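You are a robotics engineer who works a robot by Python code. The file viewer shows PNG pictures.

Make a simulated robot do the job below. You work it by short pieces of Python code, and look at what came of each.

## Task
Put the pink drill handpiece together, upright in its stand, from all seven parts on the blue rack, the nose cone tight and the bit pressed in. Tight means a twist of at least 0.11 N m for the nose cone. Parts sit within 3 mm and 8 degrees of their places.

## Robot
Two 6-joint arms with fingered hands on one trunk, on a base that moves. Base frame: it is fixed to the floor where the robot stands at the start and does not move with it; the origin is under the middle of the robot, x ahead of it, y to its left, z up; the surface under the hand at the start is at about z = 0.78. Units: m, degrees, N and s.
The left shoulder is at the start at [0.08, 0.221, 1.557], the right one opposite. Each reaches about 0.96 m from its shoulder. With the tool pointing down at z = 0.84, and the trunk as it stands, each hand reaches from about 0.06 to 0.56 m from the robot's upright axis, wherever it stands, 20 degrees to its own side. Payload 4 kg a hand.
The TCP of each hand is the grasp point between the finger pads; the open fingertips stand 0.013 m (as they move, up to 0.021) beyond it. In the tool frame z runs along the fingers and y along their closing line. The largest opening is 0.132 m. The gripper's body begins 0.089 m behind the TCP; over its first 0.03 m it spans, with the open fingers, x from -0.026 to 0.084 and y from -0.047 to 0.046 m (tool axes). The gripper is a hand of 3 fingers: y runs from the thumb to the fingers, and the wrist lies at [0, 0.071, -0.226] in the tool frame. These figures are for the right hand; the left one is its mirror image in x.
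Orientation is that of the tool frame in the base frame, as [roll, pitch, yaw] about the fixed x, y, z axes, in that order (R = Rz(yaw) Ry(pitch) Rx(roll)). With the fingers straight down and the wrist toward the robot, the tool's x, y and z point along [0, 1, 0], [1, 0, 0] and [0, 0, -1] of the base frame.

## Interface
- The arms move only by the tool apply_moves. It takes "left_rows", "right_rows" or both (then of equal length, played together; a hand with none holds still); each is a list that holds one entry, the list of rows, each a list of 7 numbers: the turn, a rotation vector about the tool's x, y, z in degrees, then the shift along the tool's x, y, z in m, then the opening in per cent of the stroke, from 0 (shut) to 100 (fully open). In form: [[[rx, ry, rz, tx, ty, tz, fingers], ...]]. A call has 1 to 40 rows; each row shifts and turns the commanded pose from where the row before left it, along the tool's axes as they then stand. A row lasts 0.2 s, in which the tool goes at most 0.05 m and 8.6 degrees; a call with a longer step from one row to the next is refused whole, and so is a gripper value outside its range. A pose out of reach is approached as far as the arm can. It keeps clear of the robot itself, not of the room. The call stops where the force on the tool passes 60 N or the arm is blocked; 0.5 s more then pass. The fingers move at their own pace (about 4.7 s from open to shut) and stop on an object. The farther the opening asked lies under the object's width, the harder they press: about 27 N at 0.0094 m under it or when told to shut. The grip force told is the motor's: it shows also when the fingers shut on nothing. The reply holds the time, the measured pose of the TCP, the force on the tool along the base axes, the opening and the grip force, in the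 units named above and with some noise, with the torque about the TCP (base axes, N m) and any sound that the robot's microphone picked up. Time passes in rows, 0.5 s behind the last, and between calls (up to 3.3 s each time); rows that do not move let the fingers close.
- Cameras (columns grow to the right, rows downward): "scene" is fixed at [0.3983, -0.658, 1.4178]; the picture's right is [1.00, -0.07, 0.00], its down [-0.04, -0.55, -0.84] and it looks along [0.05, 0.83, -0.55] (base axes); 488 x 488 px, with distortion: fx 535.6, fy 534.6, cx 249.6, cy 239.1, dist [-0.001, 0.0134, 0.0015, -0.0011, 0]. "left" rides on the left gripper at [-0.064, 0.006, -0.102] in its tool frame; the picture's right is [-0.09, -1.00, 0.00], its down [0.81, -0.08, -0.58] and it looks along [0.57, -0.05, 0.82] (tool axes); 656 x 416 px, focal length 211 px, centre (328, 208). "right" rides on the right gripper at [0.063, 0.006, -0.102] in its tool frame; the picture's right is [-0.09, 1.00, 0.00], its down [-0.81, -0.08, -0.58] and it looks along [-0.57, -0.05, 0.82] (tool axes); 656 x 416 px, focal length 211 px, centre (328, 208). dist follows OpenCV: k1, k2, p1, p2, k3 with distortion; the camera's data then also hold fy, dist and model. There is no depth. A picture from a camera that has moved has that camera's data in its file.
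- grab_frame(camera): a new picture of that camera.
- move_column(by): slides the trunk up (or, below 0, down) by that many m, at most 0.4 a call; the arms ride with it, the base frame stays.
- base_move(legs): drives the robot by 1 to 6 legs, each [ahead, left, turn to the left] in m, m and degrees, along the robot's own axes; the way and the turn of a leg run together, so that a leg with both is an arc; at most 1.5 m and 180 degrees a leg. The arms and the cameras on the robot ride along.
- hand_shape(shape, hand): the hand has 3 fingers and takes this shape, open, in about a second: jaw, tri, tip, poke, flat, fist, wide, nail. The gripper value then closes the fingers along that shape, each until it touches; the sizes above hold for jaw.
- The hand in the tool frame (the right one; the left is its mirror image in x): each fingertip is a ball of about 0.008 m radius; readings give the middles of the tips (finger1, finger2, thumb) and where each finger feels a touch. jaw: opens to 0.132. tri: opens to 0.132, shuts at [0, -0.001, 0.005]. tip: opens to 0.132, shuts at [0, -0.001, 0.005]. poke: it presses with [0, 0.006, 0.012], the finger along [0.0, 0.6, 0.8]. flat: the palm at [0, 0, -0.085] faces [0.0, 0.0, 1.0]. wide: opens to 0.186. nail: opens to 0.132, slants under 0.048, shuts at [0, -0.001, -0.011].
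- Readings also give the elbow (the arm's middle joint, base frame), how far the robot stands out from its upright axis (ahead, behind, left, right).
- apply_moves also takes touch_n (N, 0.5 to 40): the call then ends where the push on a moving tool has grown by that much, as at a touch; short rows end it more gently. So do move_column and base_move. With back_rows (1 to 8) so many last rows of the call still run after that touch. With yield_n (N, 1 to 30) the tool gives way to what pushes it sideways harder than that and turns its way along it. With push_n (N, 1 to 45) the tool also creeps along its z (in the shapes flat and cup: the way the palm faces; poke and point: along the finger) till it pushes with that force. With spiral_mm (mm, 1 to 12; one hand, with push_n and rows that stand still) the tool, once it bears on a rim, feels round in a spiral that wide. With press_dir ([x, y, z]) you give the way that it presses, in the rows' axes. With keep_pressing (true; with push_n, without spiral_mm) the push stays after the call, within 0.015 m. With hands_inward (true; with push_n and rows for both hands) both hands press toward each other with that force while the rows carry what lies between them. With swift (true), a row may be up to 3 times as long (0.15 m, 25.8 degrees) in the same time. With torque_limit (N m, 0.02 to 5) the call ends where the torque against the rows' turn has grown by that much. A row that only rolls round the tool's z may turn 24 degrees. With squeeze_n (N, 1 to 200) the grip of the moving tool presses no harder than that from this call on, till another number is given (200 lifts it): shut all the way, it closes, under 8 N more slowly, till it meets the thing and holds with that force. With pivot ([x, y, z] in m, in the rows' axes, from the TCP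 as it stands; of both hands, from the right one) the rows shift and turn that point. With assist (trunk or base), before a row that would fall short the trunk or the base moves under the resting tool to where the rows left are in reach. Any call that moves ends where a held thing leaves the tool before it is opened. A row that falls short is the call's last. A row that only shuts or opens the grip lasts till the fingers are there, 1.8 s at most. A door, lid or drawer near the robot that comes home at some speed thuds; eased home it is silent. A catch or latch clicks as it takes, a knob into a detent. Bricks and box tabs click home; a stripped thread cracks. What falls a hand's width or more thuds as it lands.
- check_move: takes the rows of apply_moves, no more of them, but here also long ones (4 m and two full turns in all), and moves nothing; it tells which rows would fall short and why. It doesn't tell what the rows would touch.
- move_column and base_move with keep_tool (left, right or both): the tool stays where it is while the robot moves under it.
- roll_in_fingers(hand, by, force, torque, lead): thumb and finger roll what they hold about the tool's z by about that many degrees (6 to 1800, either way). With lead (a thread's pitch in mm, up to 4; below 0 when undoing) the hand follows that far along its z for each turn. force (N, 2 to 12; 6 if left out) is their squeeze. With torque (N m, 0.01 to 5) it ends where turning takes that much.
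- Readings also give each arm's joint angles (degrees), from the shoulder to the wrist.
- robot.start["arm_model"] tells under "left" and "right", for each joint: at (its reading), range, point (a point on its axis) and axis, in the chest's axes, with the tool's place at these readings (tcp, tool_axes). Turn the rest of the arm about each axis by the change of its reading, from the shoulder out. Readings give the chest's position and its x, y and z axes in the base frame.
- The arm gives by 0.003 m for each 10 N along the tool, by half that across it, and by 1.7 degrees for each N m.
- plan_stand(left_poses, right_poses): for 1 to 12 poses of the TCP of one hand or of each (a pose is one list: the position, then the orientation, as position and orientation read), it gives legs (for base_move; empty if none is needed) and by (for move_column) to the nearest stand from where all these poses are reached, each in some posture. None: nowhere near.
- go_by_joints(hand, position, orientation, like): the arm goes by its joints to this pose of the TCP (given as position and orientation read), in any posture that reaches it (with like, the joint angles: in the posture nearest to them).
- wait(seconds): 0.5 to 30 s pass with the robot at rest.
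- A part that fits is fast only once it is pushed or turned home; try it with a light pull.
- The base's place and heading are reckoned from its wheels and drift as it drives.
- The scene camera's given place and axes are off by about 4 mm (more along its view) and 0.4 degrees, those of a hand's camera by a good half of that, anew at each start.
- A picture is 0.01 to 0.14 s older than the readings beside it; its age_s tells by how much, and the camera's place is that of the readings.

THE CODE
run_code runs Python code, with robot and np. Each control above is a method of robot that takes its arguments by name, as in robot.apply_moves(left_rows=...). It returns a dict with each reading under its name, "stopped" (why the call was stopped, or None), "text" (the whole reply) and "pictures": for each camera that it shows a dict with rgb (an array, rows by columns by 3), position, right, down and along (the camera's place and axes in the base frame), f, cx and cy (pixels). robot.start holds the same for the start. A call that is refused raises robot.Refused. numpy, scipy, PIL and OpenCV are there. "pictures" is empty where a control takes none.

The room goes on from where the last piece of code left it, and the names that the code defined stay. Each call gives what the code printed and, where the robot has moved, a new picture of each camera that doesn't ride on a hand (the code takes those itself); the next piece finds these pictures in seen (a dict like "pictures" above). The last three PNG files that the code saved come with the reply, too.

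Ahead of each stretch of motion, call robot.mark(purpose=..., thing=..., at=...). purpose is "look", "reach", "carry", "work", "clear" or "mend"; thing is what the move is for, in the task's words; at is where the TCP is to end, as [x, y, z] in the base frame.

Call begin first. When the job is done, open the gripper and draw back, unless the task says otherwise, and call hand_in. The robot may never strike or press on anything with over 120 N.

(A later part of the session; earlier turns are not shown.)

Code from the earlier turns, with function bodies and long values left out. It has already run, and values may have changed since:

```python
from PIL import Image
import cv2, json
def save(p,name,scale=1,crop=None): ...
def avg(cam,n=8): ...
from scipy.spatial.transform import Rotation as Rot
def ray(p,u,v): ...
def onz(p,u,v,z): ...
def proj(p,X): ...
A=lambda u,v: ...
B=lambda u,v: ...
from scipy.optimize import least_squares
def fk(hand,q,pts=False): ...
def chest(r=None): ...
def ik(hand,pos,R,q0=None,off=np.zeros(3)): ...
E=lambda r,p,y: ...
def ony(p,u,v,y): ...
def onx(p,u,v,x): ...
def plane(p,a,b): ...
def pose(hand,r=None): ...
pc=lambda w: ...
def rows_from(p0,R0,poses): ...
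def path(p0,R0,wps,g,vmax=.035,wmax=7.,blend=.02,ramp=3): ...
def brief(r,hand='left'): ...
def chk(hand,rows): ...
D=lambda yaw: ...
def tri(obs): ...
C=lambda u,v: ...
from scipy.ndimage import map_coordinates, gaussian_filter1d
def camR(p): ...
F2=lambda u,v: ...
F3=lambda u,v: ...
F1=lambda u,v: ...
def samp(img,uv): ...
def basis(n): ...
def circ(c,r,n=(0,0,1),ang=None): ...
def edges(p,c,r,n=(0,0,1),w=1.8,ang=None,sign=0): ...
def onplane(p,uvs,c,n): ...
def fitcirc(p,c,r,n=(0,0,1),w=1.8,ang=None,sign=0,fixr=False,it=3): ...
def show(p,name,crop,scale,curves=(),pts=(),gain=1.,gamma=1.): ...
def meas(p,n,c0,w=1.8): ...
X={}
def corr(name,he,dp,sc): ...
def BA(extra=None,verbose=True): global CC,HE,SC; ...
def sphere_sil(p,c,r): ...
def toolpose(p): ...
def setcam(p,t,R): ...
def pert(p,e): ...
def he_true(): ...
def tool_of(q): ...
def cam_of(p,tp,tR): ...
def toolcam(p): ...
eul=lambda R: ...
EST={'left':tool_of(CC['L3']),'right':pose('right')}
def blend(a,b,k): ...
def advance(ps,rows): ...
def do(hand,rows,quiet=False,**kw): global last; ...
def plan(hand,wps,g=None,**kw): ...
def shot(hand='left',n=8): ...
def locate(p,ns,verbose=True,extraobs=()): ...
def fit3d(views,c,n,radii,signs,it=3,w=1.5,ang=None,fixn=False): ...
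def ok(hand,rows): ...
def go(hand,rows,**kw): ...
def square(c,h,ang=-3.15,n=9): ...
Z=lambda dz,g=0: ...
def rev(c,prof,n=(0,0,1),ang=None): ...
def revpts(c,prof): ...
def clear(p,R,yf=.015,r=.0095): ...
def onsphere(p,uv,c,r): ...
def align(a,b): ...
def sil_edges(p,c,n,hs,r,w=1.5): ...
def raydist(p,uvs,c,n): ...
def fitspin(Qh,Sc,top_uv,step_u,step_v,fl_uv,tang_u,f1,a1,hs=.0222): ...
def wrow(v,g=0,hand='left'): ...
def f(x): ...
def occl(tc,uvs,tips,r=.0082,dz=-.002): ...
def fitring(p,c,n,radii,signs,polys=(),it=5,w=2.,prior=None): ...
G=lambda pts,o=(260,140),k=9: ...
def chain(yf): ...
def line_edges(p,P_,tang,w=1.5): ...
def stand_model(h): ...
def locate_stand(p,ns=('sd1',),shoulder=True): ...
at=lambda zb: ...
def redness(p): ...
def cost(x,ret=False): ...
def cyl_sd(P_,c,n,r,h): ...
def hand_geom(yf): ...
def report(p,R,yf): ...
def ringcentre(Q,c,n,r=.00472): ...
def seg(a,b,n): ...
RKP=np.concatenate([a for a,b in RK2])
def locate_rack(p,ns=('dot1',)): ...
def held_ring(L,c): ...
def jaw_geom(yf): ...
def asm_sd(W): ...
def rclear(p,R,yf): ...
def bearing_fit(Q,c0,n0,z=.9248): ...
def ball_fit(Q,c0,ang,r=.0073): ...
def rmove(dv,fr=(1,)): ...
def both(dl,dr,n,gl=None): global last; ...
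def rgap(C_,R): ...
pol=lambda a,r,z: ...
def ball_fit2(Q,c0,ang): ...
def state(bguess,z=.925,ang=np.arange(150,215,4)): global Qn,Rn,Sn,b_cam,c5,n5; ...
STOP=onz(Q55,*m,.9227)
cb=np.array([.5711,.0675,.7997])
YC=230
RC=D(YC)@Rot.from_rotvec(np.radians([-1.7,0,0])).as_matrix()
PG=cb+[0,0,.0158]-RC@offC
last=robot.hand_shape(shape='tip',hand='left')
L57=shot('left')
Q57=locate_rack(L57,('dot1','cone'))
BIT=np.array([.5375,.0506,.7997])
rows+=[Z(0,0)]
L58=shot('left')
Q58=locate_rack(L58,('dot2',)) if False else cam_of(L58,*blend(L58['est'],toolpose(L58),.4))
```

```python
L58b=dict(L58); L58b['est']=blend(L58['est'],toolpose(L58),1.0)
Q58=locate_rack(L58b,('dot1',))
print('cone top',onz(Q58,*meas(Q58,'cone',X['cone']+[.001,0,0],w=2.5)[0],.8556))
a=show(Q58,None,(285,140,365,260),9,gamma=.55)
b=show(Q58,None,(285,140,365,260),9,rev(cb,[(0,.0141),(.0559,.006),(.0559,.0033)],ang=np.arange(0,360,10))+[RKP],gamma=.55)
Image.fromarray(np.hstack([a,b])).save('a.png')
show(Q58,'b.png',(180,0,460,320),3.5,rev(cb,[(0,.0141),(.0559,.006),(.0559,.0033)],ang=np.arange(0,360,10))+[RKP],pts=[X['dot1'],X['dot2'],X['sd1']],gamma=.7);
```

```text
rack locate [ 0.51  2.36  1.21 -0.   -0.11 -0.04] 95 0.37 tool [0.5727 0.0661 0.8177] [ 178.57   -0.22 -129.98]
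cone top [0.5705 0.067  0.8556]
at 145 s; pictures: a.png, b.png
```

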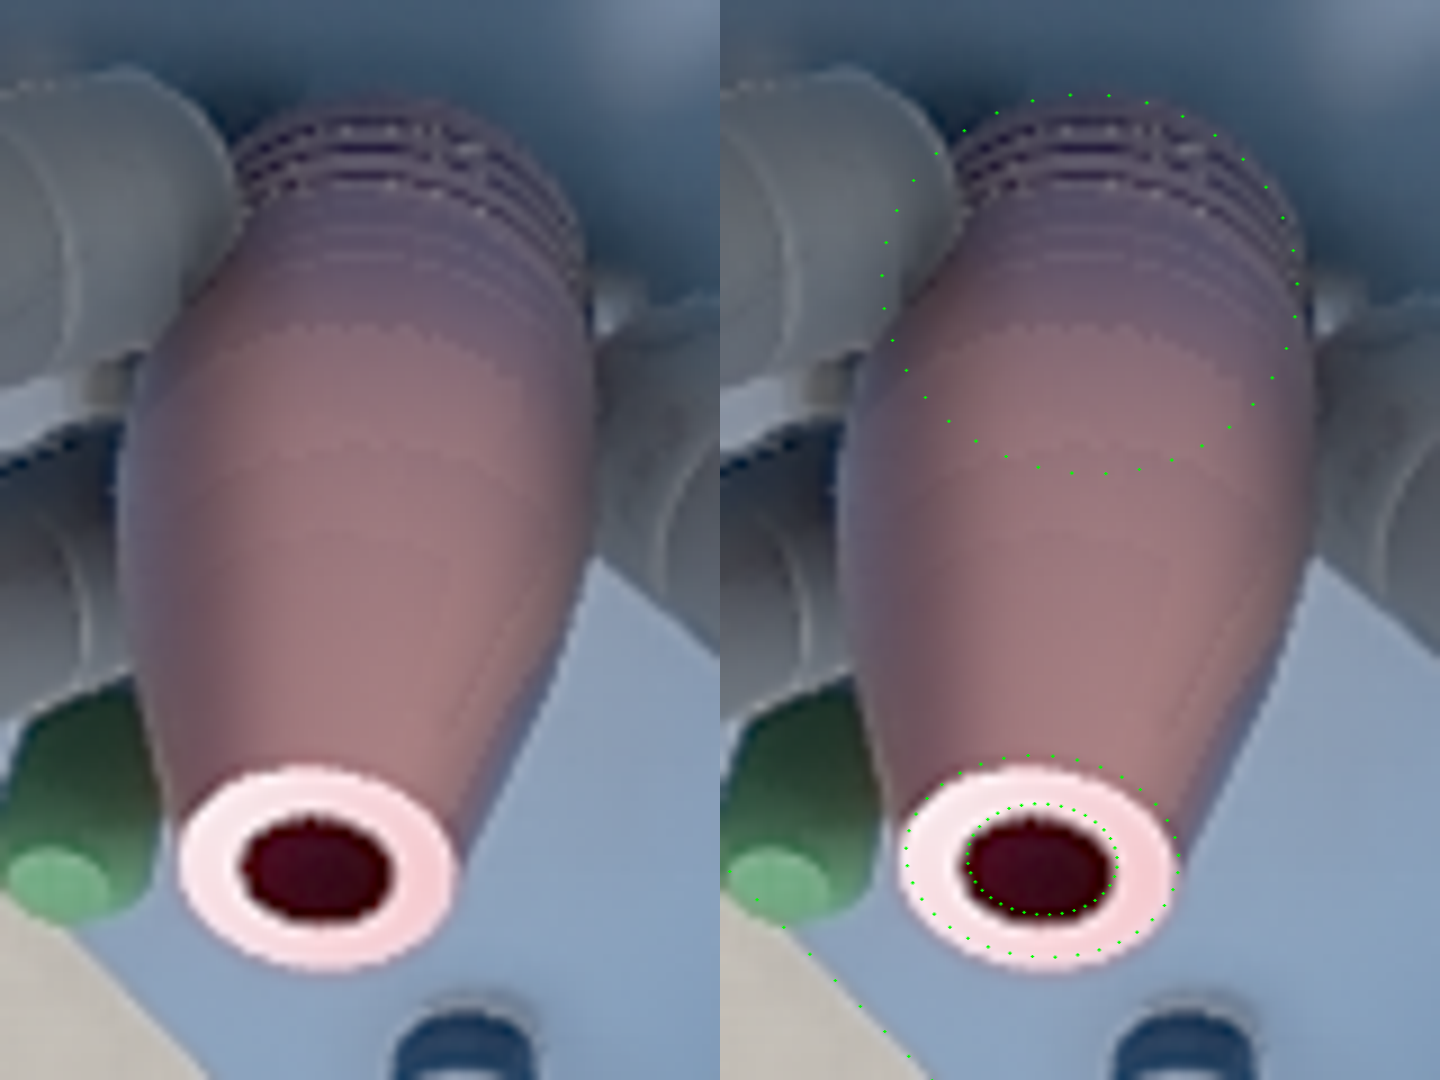

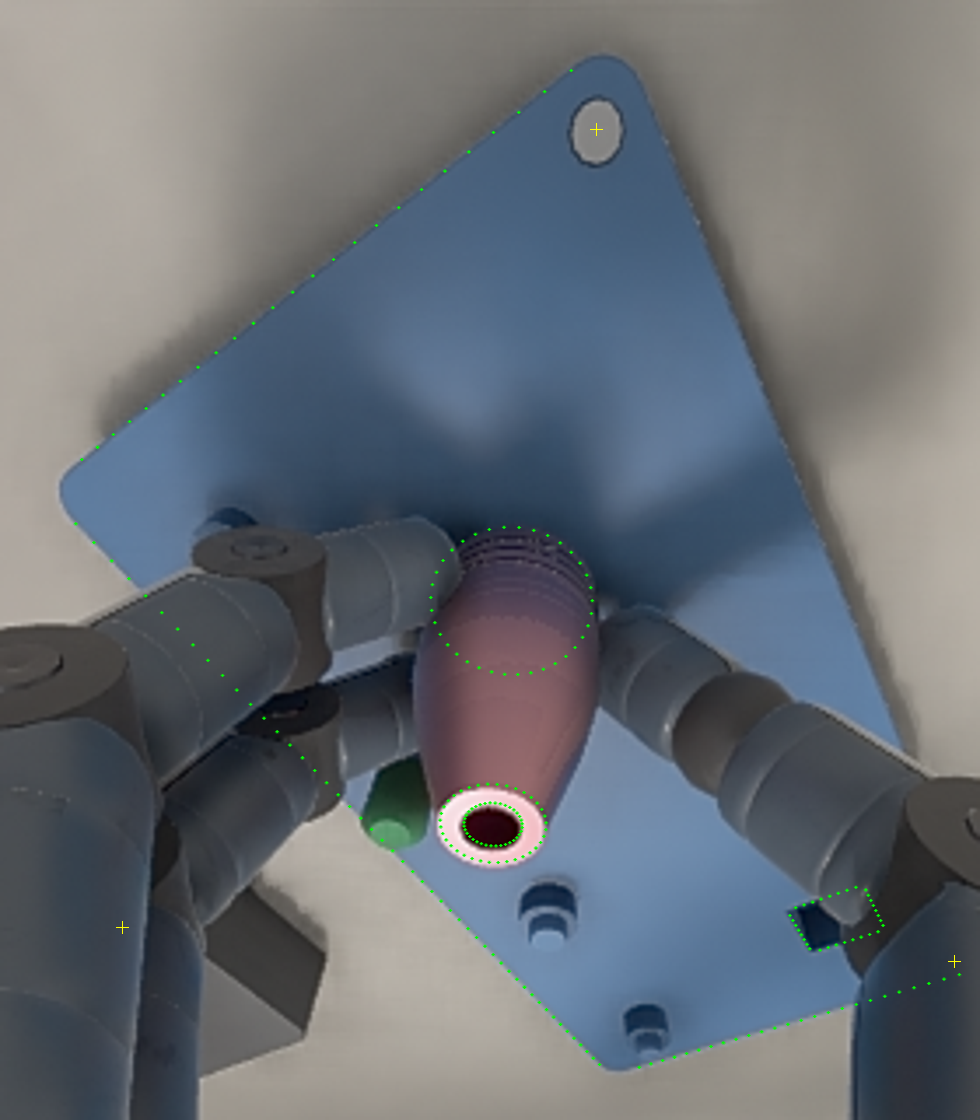

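```python
EST['left']=tool_of(Q58); t,R=EST['left']
top_w=np.array([.5706,.0671,.8556]); bot_w=cb+[-.0001,-.0002,0]
nw=(top_w-bot_w)/np.linalg.norm(top_w-bot_w)
CB=R.T@(bot_w-t); CN=R.T@nw; print('cone in tool',CB,CN)
AX=np.array([.4290,.0319])
def cone_pose(z,yaw,CB=None,CN=None,ax=None):
    CB=globals()['CB'] if CB is None else CB; CN=globals()['CN'] if CN is None else CN; ax=AX if ax is None else ax
    R0=D(yaw); R1=align(R0@CN,np.array([0,0,1.])).as_matrix()@R0
    return np.array([ax[0],ax[1],z])-R1@CB,R1
p1,R1=cone_pose(.915,YC); print(p1,eul(R1))
robot.mark(purpose='carry',thing='nose cone',at=[float(v) for v in cone_pose(.869,YC)[0]])
rows=plan('left',[(t+[0,0,.06],R),(np.array([.53,.056,.962]),R1),(p1+[0,0,.036],R1),(p1,R1)],g=0,vmax=.02,blend=.018,ramp=4)
ps=EST['left']
for r_ in rows:
    ps=advance(ps,[r_]); b=ps[0]+ps[1]@CB; print(np.round([np.linalg.norm(b[:2]-AX)*1000,(b[2]-.9227)*1000],1),end=' ')
print(len(rows),ok('left',rows))
```

```text
cone in tool [0.0001 0.0017 0.018 ] [ 0.0111  0.0281 -0.9995]
[0.4309 0.0307 0.933 ] [ 178.39   -0.64 -129.99]
[ 146.3 -120.6] [ 146.3 -113.2] [ 146.3 -101. ] [146.3 -83.9] [144.4 -64.7] [137.9 -46.8] [128.8 -29.4] [119.7 -12.1] [110.7   5.3] [98.6 18.2] [81.3 22.8] [61.7 24.1] [42.2 25.4] [22.7 26.8] [ 6.4 24.6] [ 0.3 14. ] [0.  2.1] [ 0.  -5.3] [ 0.  -7.7] 19 True
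at 145 s; pictures: scene
```

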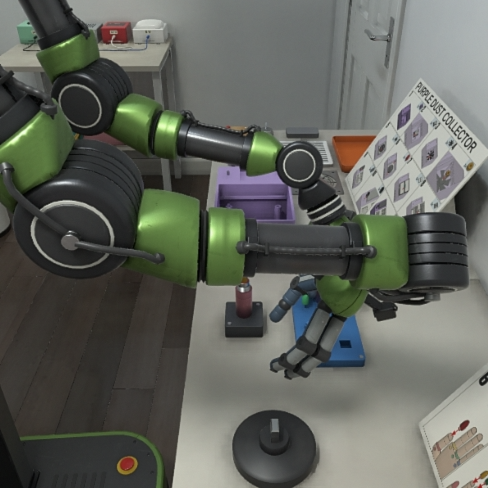

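```python
p1,R1=cone_pose(.926,YC)
rows=plan('left',[(t+[0,0,.06],R),(np.array([.53,.056,.958]),R1),(p1+[0,0,.02],R1),(p1,R1)],g=0,vmax=.02,blend=.018,ramp=4)
go('left',rows)
L59=shot('left'); R59=shot('right'); Q59=cam_of(L59,*blend(L59['est'],toolpose(L59),.4))
t,R=tool_of(Q59)
show(Q59,'a.png',(200,60,460,300),4,rev(t+R@CB,[(0,.0141),(.0559,.006),(.0559,.0033)],R@CN,ang=np.arange(0,360,10))+[stand_model(.0316)[0],circ((.4292,.0318,.8631),.0142)],pts=[X['sd1'],X['sd2']],gamma=.7);
show(R59,'b.png',(0,40,260,400),3.2,gamma=.7);
```

```text
t 149.0 stop: None | pos [0.4311, 0.0305, 0.9423] ori [178.2, -0.5, -130.1] F [-0.1, -0.6, -1.2] M [0.03, 0.04, -0.01] open 0.0214 grip 14.4
   meas-pred mm [ 0.2 -0.2 -1.7] tips [[-0.0122, 0.0171, 0.0042], [0.0123, 0.0172, 0.0052], [-0.0003, -0.0179, 0.0019]]
   > left_touch: [[-0.0071, 0.0132, 0.0039], [0.0082, 0.012, 0.0051], [-0.001, -0.0127, 0.0035]]
at 149 s; pictures: scene, a.png, b.png
```

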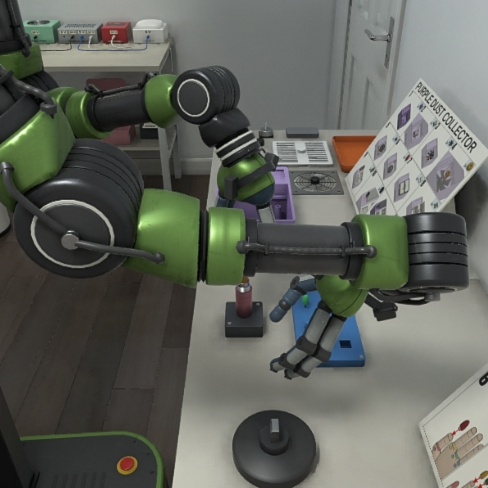

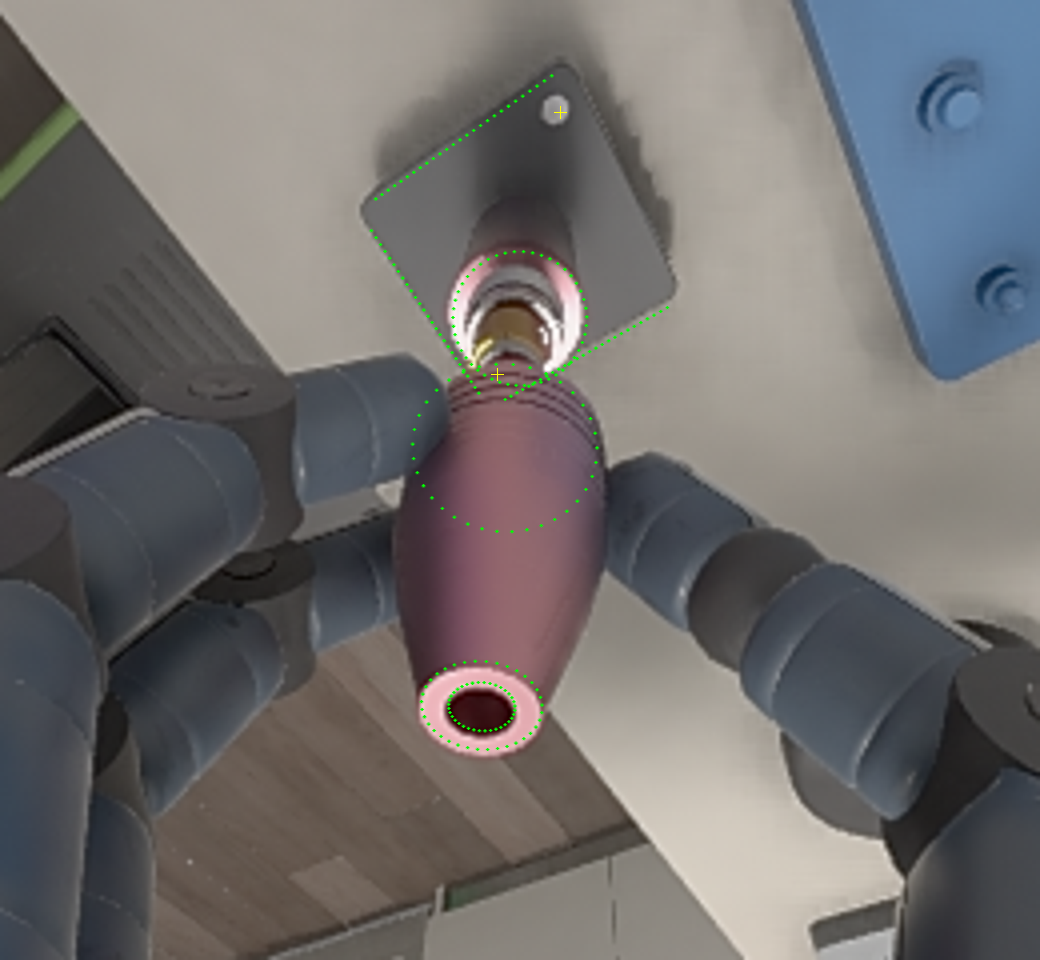

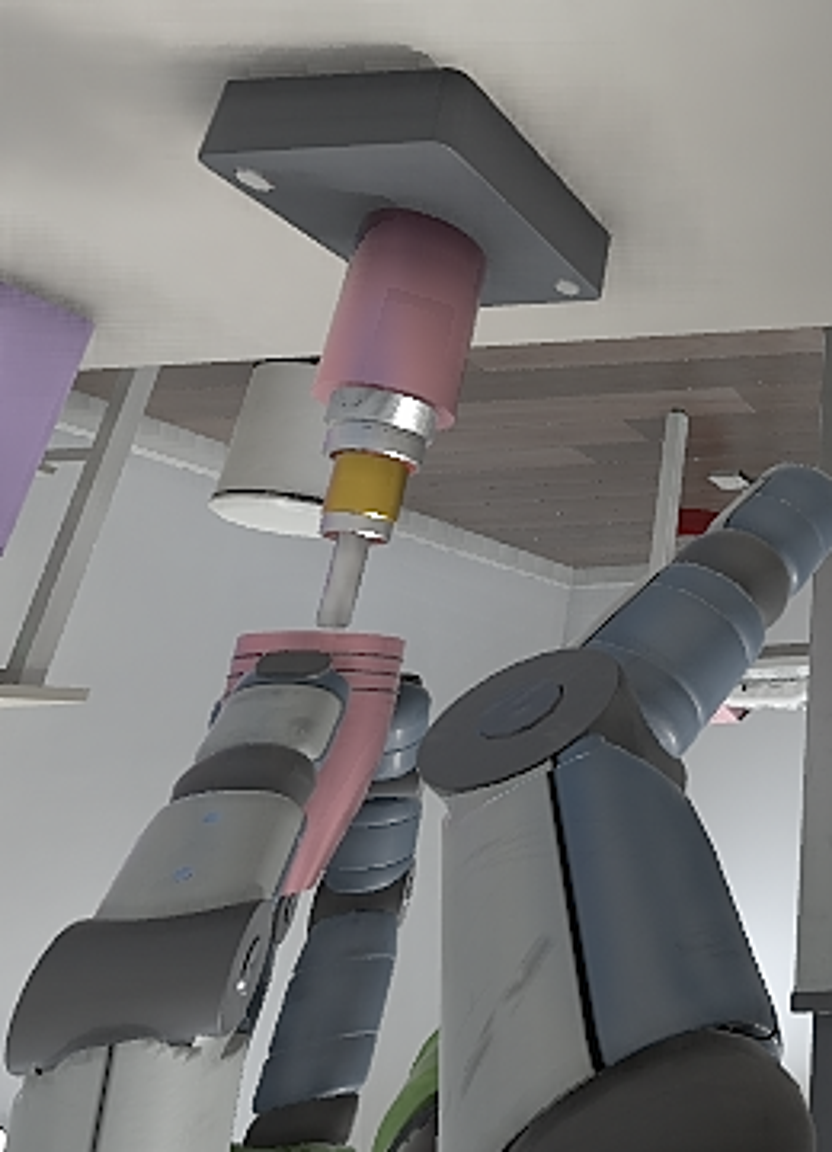

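```python
Q59=locate_stand(L59)
pts3=np.array([X['sd1'],X['sd2'],STOP]); uv=np.array([[79.4,96.3],[177.2,130],[104.4,235.6]])
print(proj(R59,pts3))
s=least_squares(lambda x:np.r_[((proj(pert(R59,x),pts3)-uv)/.4).ravel(),x/np.r_[5,5,5,1,1,1]],np.zeros(6)); print(s.x,s.fun)
RQ=pert(R59,s.x); RX=s.x
def stack_curves():
    c=np.array([.4292,.0318,0]); return rev(c,[(.809,.0142),(.8631,.0142),(.8631,.01),(.871,.01),(.879,.009),(.9,.0063)],ang=np.arange(0,360,10))+[circ(STOP,.0028,ang=np.arange(0,360,20))]
show(RQ,'b.png',(50,50,200,290),5,stack_curves()+[stand_model(.0316)[0]],pts=pts3,gamma=.7);
```

```text
stand locate [ 0.49  0.73 -0.47 -0.03  0.09  0.08 31.57] 50 55 tool [0.4309 0.0301 0.9438] [ 178.42   -0.61 -130.05]
[[ 82.6937 101.1669]
 [178.6286 133.3501]
 [107.4032 237.3114]]
[-1.0915 -0.2426  2.699  -0.3548  0.1017 -0.3584] [-0.4626  0.1639  0.545   0.3724  0.0157 -0.4396 -0.2183 -0.0485  0.5398 -0.3548  0.1017 -0.3584]
at 149 s; pictures: b.png
```

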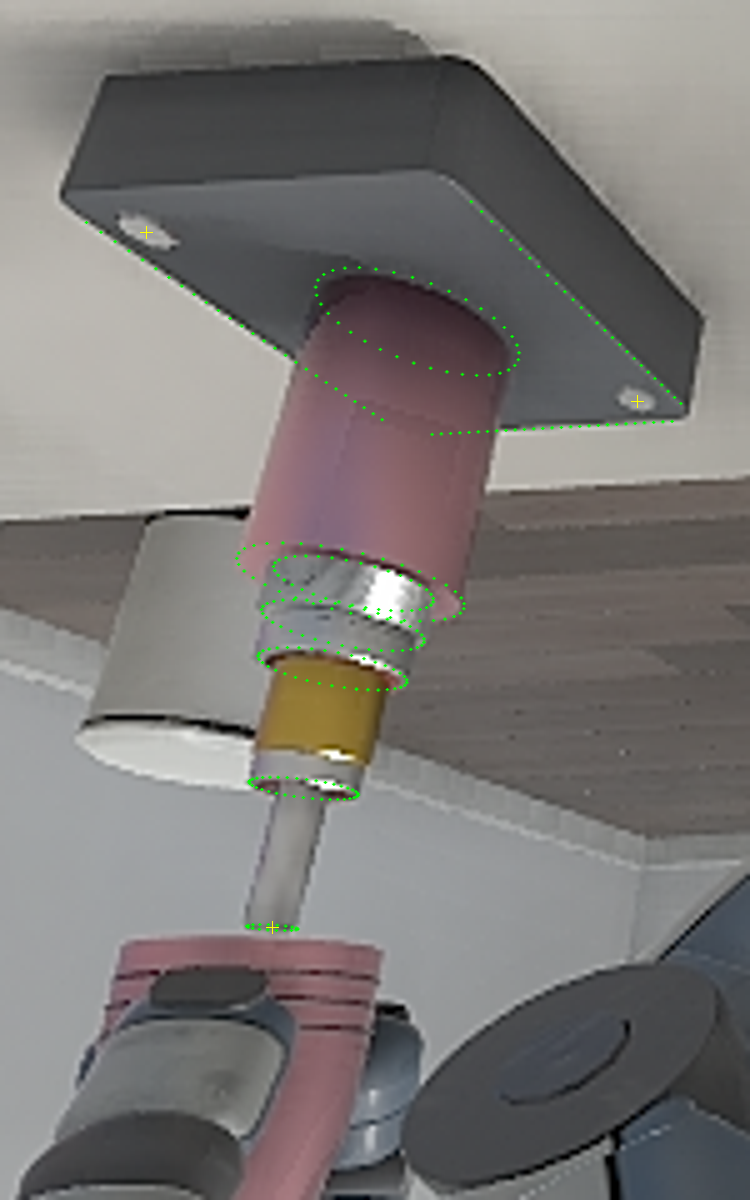

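```python
UP=np.array([0,0,1.]); BA=np.array([.4292,.0318,0])
def axdist(p,uv,c,n):
    """signed distance of pixel rays from an axis, mm"""
    d=np.array(p['along'])+np.outer((uv[:,0]-p['cx'])/p['f'],p['right'])+np.outer((uv[:,1]-p['cy'])/p['f'],p['down'])
    m=np.cross(d,n); m/=np.linalg.norm(m,axis=1)[:,None]; return m@(np.array(c)-p['position'])*1000
for it in range(3):
    d1=meas(RQ,'sd1',X['sd1'])[0]; d2=meas(RQ,'sd2',X['sd2'])[0]
    eb=sil_edges(RQ,BA,UP,np.linspace(.83,.86,16),.0139,w=1.8)
    P_,T=stand_model(.0316); e,nn,m,k=line_edges(RQ,P_,T); k&=m>3
    def f(x):
        q=pert(R59,x[:6]); return np.r_[(proj(q,X['sd1'])-d1)/.2,(proj(q,X['sd2'])-d2)/.2,(np.abs(axdist(q,eb,BA,UP))-x[6])/.3,((proj(q,P_)-e)*nn).sum(1)[k]/.6,(proj(q,STOP)[1]-235.6)/.5,x[:6]/np.r_[4,4,4,.4,.4,.4]]
    s=least_squares(f,np.r_[RX,14],loss='soft_l1'); RX=s.x[:6]; RQ=pert(R59,RX)
print(s.x,s.fun[:4],RQ['position'])
def lat(q,z0,z1,r,c=BA,w=1.8,n=8):
    e=sil_edges(q,c,UP,np.linspace(z0,z1,n),r,w=w); d=axdist(q,e,BA,UP).reshape(-1,2); d=np.median(d,0); return round(d.mean(),2),round(abs(d[0]-d[1])/2,2)
sR=np.cross(UP,BA-RQ['position']); sR/=np.linalg.norm(sR); print('sR',sR, axdist(RQ,proj(RQ,np.array([BA+[0,0,.9]+sR*.001])),BA,UP))
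for nm,z0,z1,r in(('body',.815,.83,.0139),('body',.845,.86,.0139),('boss',.865,.87,.01),('bear',.873,.878,.0095),('spacer',.884,.893,.0068),('small',.896,.899,.0065),('spin',.904,.912,.003),('spin',.913,.921,.003)): print(nm,lat(RQ,z0,z1,r))
print('cone',lat(RQ,.927,.933,.014,c=BA+sR*.001,w=2.5))
```

```text
[-1.2286  3.7565  4.8774  0.3544 -0.1379  0.0851 13.6902] [-0.7845 -3.2292  0.8338 -0.4916] [ 0.578  -0.1533  0.9616]
sR [-0.7795 -0.6264  0.    ] [1.]
body (np.float64(-0.13), np.float64(13.57))
body (np.float64(-0.15), np.float64(13.48))
boss (np.float64(-0.63), np.float64(9.52))
bear (np.float64(0.24), np.float64(9.32))
spacer (np.float64(0.57), np.float64(6.9))
small (np.float64(0.5), np.float64(6.45))
spin (np.float64(0.52), np.float64(3.05))
spin (np.float64(0.58), np.float64(3.01))
cone (np.float64(0.41), np.float64(13.87))
at 149 s; pictures: none, as the robot has not moved
```

```python
def centroid(p,uv,h=9):
    x0,y0=int(uv[0])-h,int(uv[1])-h; g=p['rgb'][y0:y0+2*h+1,x0:x0+2*h+1].astype(float).mean(2)
    g2=cv2.resize(g,None,fx=8,fy=8,interpolation=cv2.INTER_CUBIC); c=g2[8*h+4,8*h+4]; bg=np.percentile(g2,30)
    n,lab=cv2.connectedComponents((g2>(c+bg)/2).astype(np.uint8)); yy,xx=np.nonzero(lab==lab[8*h+4,8*h+4]); return np.array([x0+(xx.mean()+.5)/8,y0+(yy.mean()+.5)/8]),len(xx)/64
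print(centroid(R59,(79.4,96.3)),centroid(R59,(177.2,130)),d1,d2)
def marks(im,uv,crop,scale,col=(255,255,0)):
    for q in (np.array(uv)-crop[:2])*scale: cv2.circle(im,(int(q[0]*16),int(q[1]*16)),24,col,-1,cv2.LINE_AA,4)
    return im
crop=(60,95,165,265)
im=show(RQ,None,crop,8,stack_curves(),gamma=.7); marks(im,eb,np.array(crop),8)
marks(im,sil_edges(RQ,BA+sR*.001,UP,np.linspace(.927,.933,8),.014,w=2.5),np.array(crop),8)
Image.fromarray(im).save('b.png')
```

```text
(array([79.1826, 96.3857]), 40.71875) (array([177.2909, 130.0129]), 22.78125) [79.3142 96.608 ] [177.3148 130.0156]
at 149 s; pictures: b.png
```

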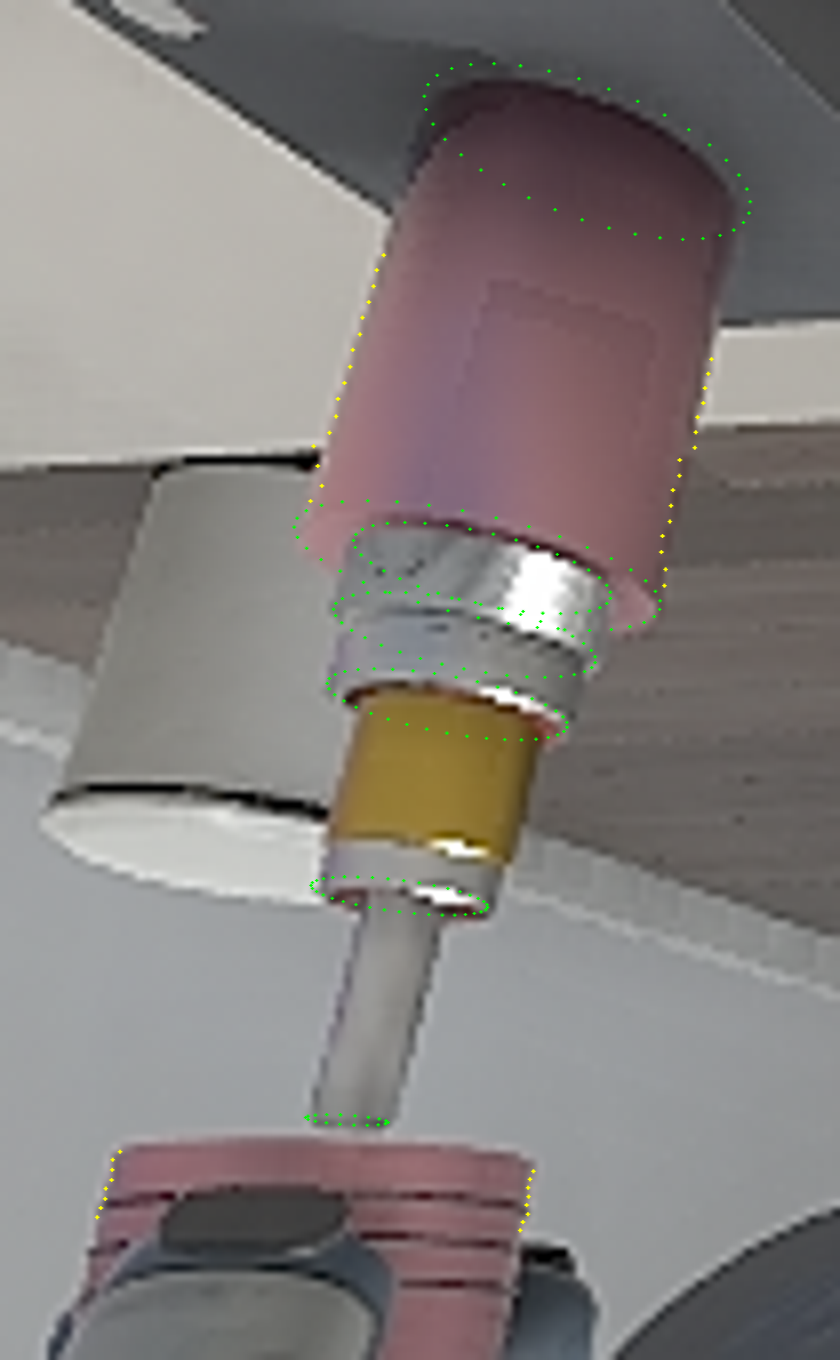

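```python
t,R=tool_of(Q59); c0=t+R@CB; n0=R@CN; print('pred',c0,n0)
sL=np.cross(UP,BA-Q59['position']); sL/=np.linalg.norm(sL); print('sL',sL)
for nm,z0,z1,r in(('body',.83,.86,.0139),('spacer',.884,.893,.0068),('small',.896,.899,.0065)): print(nm,lat(Q59,z0,z1,r))
def fitcone(Q,RQ,c0,n0,hR=np.linspace(.001,.003,5),verbose=True):
    c,n=c0.copy(),n0.copy()
    for it in range(3):
        e1,m1=edges(Q,c+n*.0559,.00333,n,2.5 if it==0 else 1.,None,1); e2,m2=edges(Q,c+n*.0559,.00612,n,2.5 if it==0 else 1.,None,-1)
        er=sil_edges(RQ,c,n,hR,.0138,w=2.2 if it==0 else 1.2)
        def f(x):
            cc=c+x[:3]/1000; nn=n+[x[3],x[4],0]; nn=nn/np.linalg.norm(nn); tp=cc+nn*.0559
            return np.r_[(np.linalg.norm(onplane(Q,e1,tp,nn)-tp,axis=1)*1000-x[5])/.3,(np.linalg.norm(onplane(Q,e2,tp,nn)-tp,axis=1)*1000-x[6])/.3,(np.abs(axdist(RQ,er,cc,nn))-x[7])/.4,((cc+nn*.016)-(c0+n0*.016))*1000/.35]
        s=least_squares(f,np.r_[np.zeros(5),3.33,6.1,13.8],loss='soft_l1'); c=c+s.x[:3]/1000; n=n+[s.x[3],s.x[4],0]; n/=np.linalg.norm(n)
    if verbose: print('cone',c,n,s.x[5:])
    return c,n
c59,n59=fitcone(Q59,RQ,c0,n0)
CP=[(0,.0138),(.02,.0138),(.0559,.0061),(.0559,.0033)]
a=show(Q59,None,(285,110,365,260),7,rev(c59,CP,n59,ang=np.arange(0,360,10))+stack_curves()[:2],gamma=.6)
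b=show(RQ,None,(55,180,150,330),7,rev(c59,CP,n59,ang=np.arange(0,360,10)),gamma=.7)
Image.fromarray(np.hstack([a,b])).save('a.png')
```

```text
pred [0.429  0.0313 0.9258] [-0.0007 -0.0001  1.    ]
sL [ 0.7691 -0.6391  0.    ]
body (np.float64(0.08), np.float64(13.89))
spacer (np.float64(-0.11), np.float64(6.46))
small (np.float64(0.13), np.float64(6.73))
cone [0.4293 0.0312 0.9258] [-0.0172 -0.0102  0.9998] [ 3.516   6.1237 13.7987]
at 149 s; pictures: a.png
```

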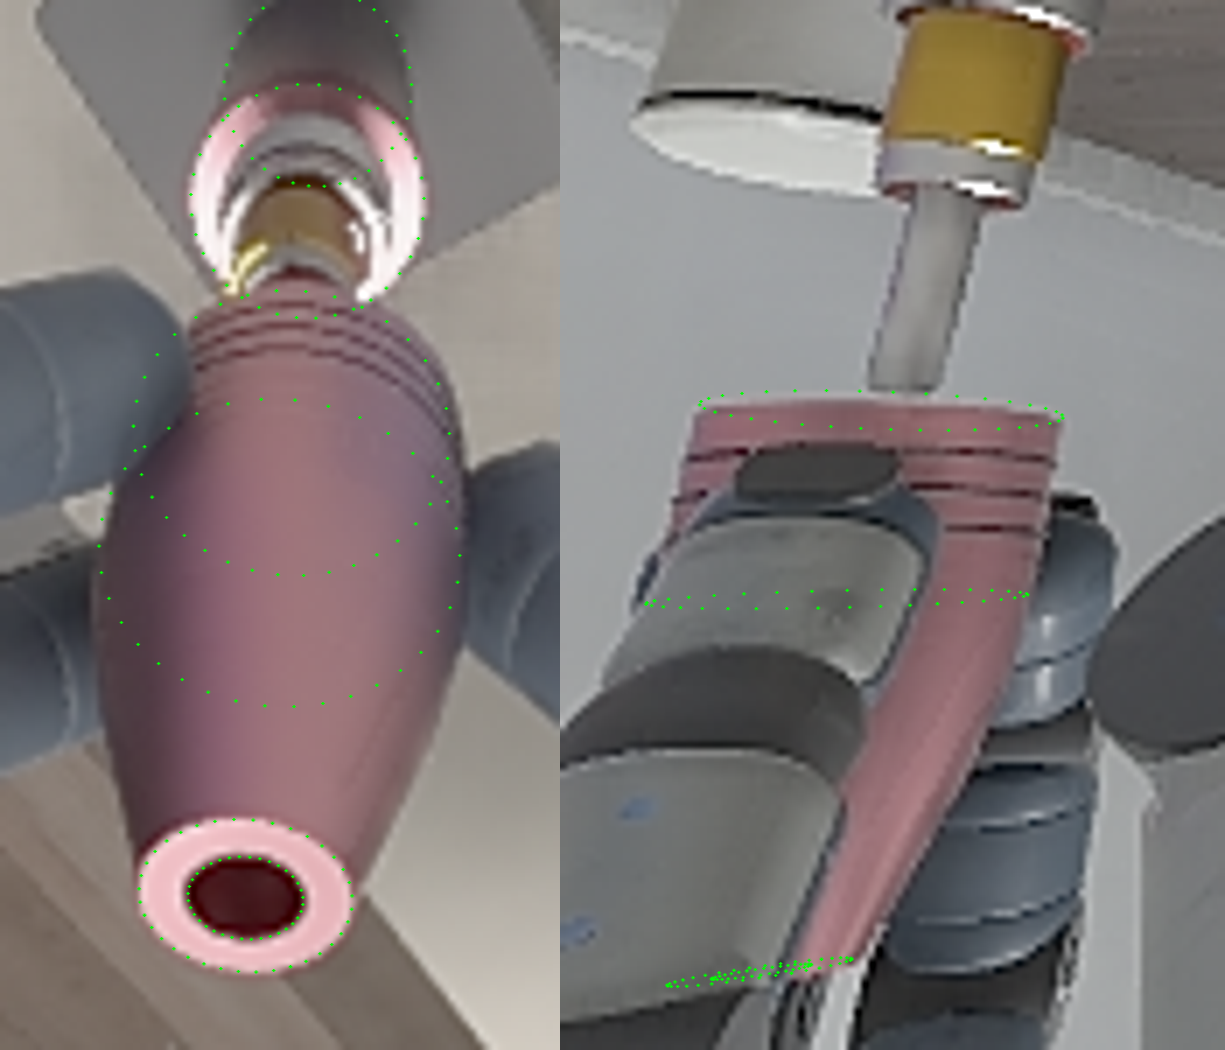

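```python
EST['left']=tool_of(Q59); t,R=EST['left']
nn_=n0+.85*(n59-n0); nn_/=np.linalg.norm(nn_)
CB=R.T@(c59-t); CN=R.T@nn_; AX=np.array([.4290,.0317]); print(CB,CN)
p1,R1=cone_pose(.912,YC)
poses=path(t,R,[(p1,R1)],0,vmax=.005,ramp=1)
zs=list(np.arange(.907,.8915,-.005))+list(np.arange(.889,.8735,-.0025))+list(np.arange(.8725,.8635,-.0012))
poses+=[(*cone_pose(z,YC),0) for z in zs]
rows=rows_from(t,R,poses); print(len(rows),eul(R1))
go('left',rows,touch_n=2.5)
L60=shot('left'); R60=shot('right'); RQ=pert(dict(R59,rgb=R60['rgb']),RX); Q60=cam_of(L60,*toolpose(L60))
t,R=tool_of(Q60); c0=t+R@CB; n0=R@CN; print('pred',c0,n0)
a=show(Q60,None,(230,30,430,270),4.5,rev(c0,CP,n0,ang=np.arange(0,360,10)),pts=[X['sd1']],gamma=.6)
b=show(RQ,None,(50,60,200,300),4.5,rev(c0,CP,n0,ang=np.arange(0,360,10)),gamma=.7)
Image.fromarray(np.hstack([a,b])).save('a.png')
```

```text
[-0.      0.0014  0.018 ] [ 0.0267  0.0332 -0.9991]
23 [ 178.1    -1.53 -129.97]
t 154.0 stop: stopped in row 23 (left hand): the force on the tool changed by as much as was asked; the commanded pose now lies on the row's line, as far along as the tool got | pos [0.4309, 0.0311, 0.8846] ori [178.0, -1.3, -130.1] F [-1.1, 0.0, -0.3] M [-0.01, 0.04, -0.02] open 0.0214 grip 14.6
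   meas-pred mm [0.1 0.3 2.6] tips [[-0.0122, 0.0171, 0.0042], [0.0123, 0.0172, 0.0052], [-0.0003, -0.0179, 0.0019]]
   > left_touch: [[-0.0068, 0.0133, 0.0042], [0.0096, 0.0127, 0.0053], [-0.0007, -0.0124, 0.0032]]
   > stopped in row 23 (left hand): the force on the tool changed by as much as was asked; the commanded pose now lies on the row's line, as far along as the tool got
pred [0.4283 0.0328 0.8669] [-0.0035 -0.0035  1.    ]
at 154 s; pictures: scene, a.png
```

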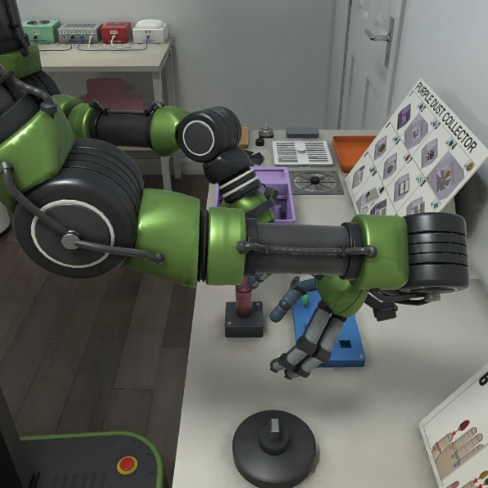

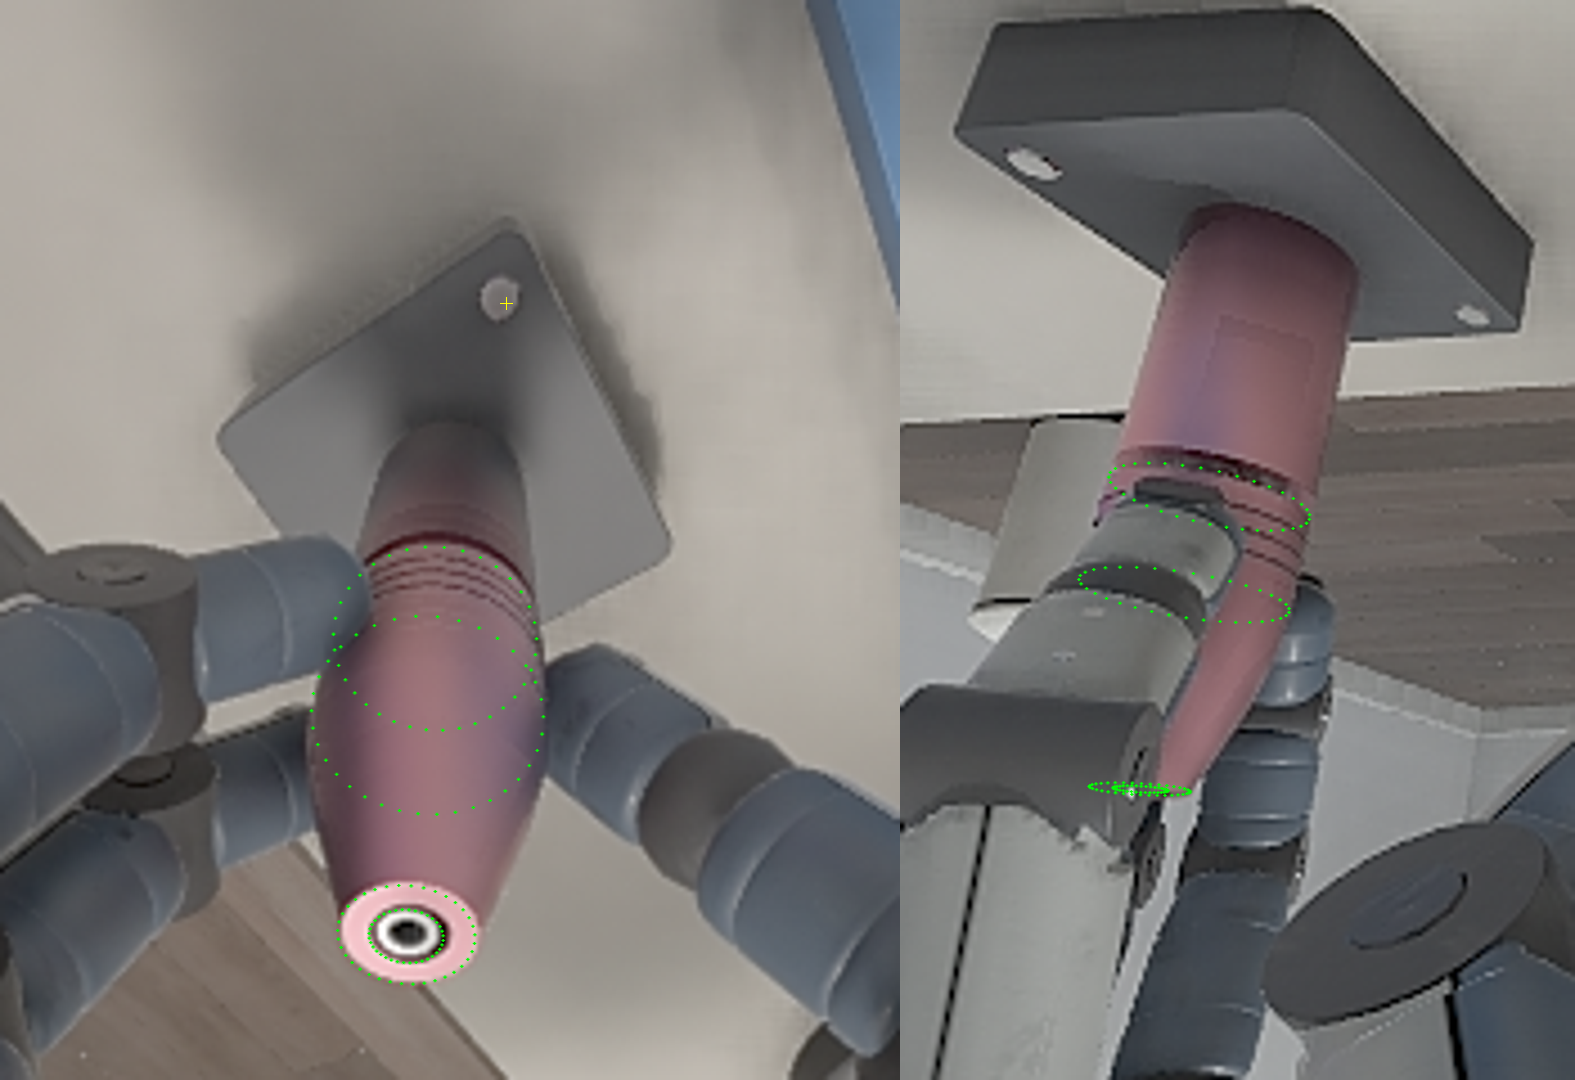

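```python
Q60=locate_stand(L60,shoulder=False); t,R=tool_of(Q60); c0=t+R@CB; n0=R@CN; print(c0,n0)
import matplotlib; matplotlib.use('Agg')
import matplotlib.pyplot as plt
def unwrap(q,az,z0=.858,z1=.885,r=.0138):
    zs=np.arange(z0,z1,.00005); a=np.radians(az)
    P=np.stack([np.broadcast_to(BA[0]+r*np.cos(a),(len(zs),len(a))),np.broadcast_to(BA[1]+r*np.sin(a),(len(zs),len(a))),np.broadcast_to(zs[:,None],(len(zs),len(a)))],-1)
    return zs,samp(q['rgb'].astype(float),proj(q,P))
def grooves(q,az):
    zs,im=unwrap(q,az); g=gaussian_filter1d(im.mean((1,2)),4)
    from scipy.signal import find_peaks
    k,_=find_peaks(-g,prominence=8); return np.round((zs[k]-.8631)*1000,2),zs,g
RQ60=RQ
zs,im=unwrap(RQ,np.arange(-130,30,.25)); Image.fromarray(im[::-1].astype(np.uint8)).save('a.png')
print(grooves(RQ,np.arange(-105,-88,1.))[0], grooves(Q60,np.arange(20,70,1.))[0])
def stroke(deg,step=6,g=0,lead=0,ax=None,ramp=2):
    p,R=EST['left']; ax=np.r_[AX,0] if ax is None else ax
    n=int(np.ceil(abs(deg)/step+ramp)); k=np.arange(n)+.5; v=np.minimum(1,np.minimum(k,n-k)/ramp) if ramp else np.ones(n); u=np.cumsum(v)/v.sum()*deg
    return turnrows(u,g,lead,ax)
def turnrows(u,g=0,lead=0,ax=None):
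    p,R=EST['left']; ax=np.r_[AX,0] if ax is None else ax; out=[]
    for i,a in enumerate(u):
        Rz=Rot.from_rotvec([0,0,-np.radians(a)]).as_matrix(); out.append((ax+Rz@(p-ax)-[0,0,lead*a/360],Rz@R,g[i] if hasattr(g,'__len__') else g))
    return rows_from(p,R,out)
EST['left']=tool_of(Q60)
for d in (95,100,105,110,115): 
    ps=advance(EST['left'],stroke(d)); print(d,ik('left',*ps))
print(last['left_joint angles'])
```

```text
stand locate [ 0.49  0.56  0.09 -0.03  0.02  0.02 31.58] 24 0 tool [0.4307 0.0306 0.885 ] [ 178.08   -1.31 -130.08]
[0.4289 0.0316 0.867 ] [-0.0023 -0.0032  1.    ]
Traceback (most recent call last):
  File "code119", line 2, in <module>
    import matplotlib; matplotlib.use('Agg')
    ^^^^^^^^^^^^^^^^^
ModuleNotFoundError: No module named 'matplotlib'
at 154 s; pictures: none, as the robot has not moved
```

```python
from scipy.signal import find_peaks
def unwrap(q,az,z0=.858,z1=.885,r=.0138):
    zs=np.arange(z0,z1,.00005); a=np.radians(az); sh=(len(zs),len(a))
    P=np.stack([np.broadcast_to(BA[0]+r*np.cos(a),sh),np.broadcast_to(BA[1]+r*np.sin(a),sh),np.broadcast_to(zs[:,None],sh)],-1)
    return zs,samp(q['rgb'].astype(float),proj(q,P))
def grooves(q,az):
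    zs,im=unwrap(q,az); g=gaussian_filter1d(im.mean((1,2)),4)
    k,_=find_peaks(-g,prominence=8); return np.round((zs[k]-.8631)*1000,2),zs,g
RQ60=RQ
zs,im=unwrap(RQ,np.arange(-130,30,.25)); Image.fromarray(im[::-1].astype(np.uint8)).save('a.png')
print(grooves(RQ,np.arange(-105,-88,1.))[0], grooves(Q60,np.arange(20,70,1.))[0])
def turnrows(u,g=0,lead=0,ax=None):
    p,R=EST['left']; ax=np.r_[AX,0] if ax is None else ax; out=[]
    for i,a in enumerate(u):
        Rz=Rot.from_rotvec([0,0,-np.radians(a)]).as_matrix(); out.append((ax+Rz@(p-ax)-[0,0,lead*a/360],Rz@R,g[i] if hasattr(g,'__len__') else g))
    return rows_from(p,R,out)
def ease(deg,step,ramp=2):
    n=int(np.ceil(abs(deg)/step+ramp)); k=np.arange(n)+.5; v=np.minimum(1,np.minimum(k,n-k)/ramp) if ramp else np.ones(n); return np.cumsum(v)/v.sum()*deg
EST['left']=tool_of(Q60)
for d in (95,100,105,110,115): 
    ps=advance(EST['left'],turnrows(ease(d,6))); print(d,ik('left',*ps))
print(last['left_joint angles'])
```

```text
[ 1.8   9.9  13.95 17.9 ] [ 1.3   8.35 12.25 16.35]
95 (array([ -20.706 ,    6.5181,    0.    ,   87.8884,   36.0285, -109.3682,   73.8124]), np.float64(3.809338955778717e-13))
100 (array([ -21.0847,    7.2325,    0.    ,   87.0021,   34.9314, -111.9006,   69.6947]), np.float64(2.871581250459217e-13))
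105 (array([ -21.5068,    7.9119,    0.    ,   86.1505,   33.6159, -114.3271,   65.4856]), np.float64(1.5731964484559678e-13))
110 (array([ -22.1794,    7.7782,    0.    ,   86.0736,   31.8792, -115.    ,   61.4497]), np.float64(5.409031453314423))
115 (array([ -22.9396,    7.3017,    0.    ,   86.3326,   29.8833, -115.    ,   57.3545]), np.float64(12.647264176015373))
[-25.6, -7.0, 0.0, 103.1, 11.4, -59.6, 163.4]
at 154 s; pictures: a.png
```

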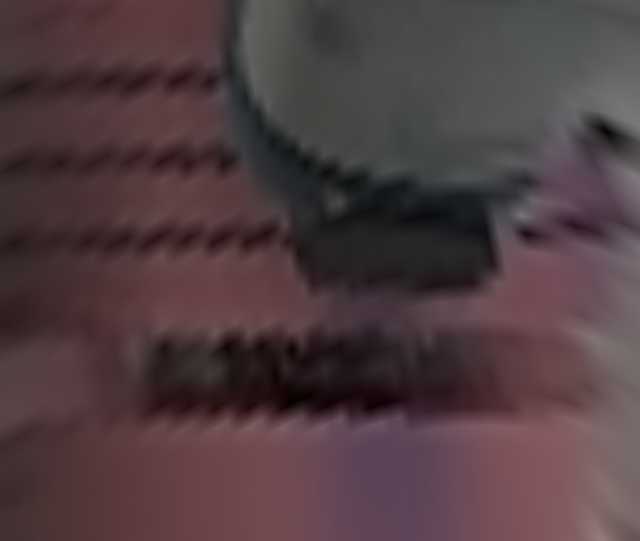

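```python
robot.mark(purpose='work',thing='nose cone',at=[float(v) for v in EST['left'][0]-[0,0,.004]])
rows=turnrows(ease(100,7.5)); print(len(rows))
go('left',rows,push_n=3,torque_limit=.15)
def rcam(n=8): return pert(dict(R59,rgb=avg('right',n)['rgb']),RX)
def look(name='a.png'):
    L=shot('left'); RQ=rcam(); Q=cam_of(L,*toolpose(L))
    a=show(Q,None,(230,30,430,270),3.5,pts=[X['sd1'],X['sd2']],gamma=.6)
    b=show(RQ,None,(50,60,200,300),3.5,gamma=.7)
    zs,im=unwrap(RQ,np.arange(-130,30,.35)); c=np.zeros((840,im.shape[1],3),np.uint8); c[:len(im)]=im[::-1]
    Image.fromarray(np.hstack([a,b,c])).save(name); return L,Q,RQ
L61,Q61,RQ61=look(); print(grooves(RQ61,np.arange(-60,-40,1.))[0])
```

```text
16
t 157.7 stop: None | pos [0.4276, 0.031, 0.8844] ori [178.3, -1.4, 129.9] F [1.3, 0.6, 3.4] M [0.0, -0.01, 0.01] open 0.0218 grip 13.9
   meas-pred mm [-0.   0.8 -0.6] tips [[-0.0122, 0.0171, 0.0042], [0.0123, 0.0172, 0.0052], [-0.0003, -0.0179, 0.0019]]
   > left_touch: [[-0.0072, 0.0129, 0.0039], [0.0088, 0.0119, 0.0049], [-0.0003, -0.0125, 0.0035]]
[ 3.6   9.85 13.7  17.75]
at 158 s; pictures: scene, a.png
```

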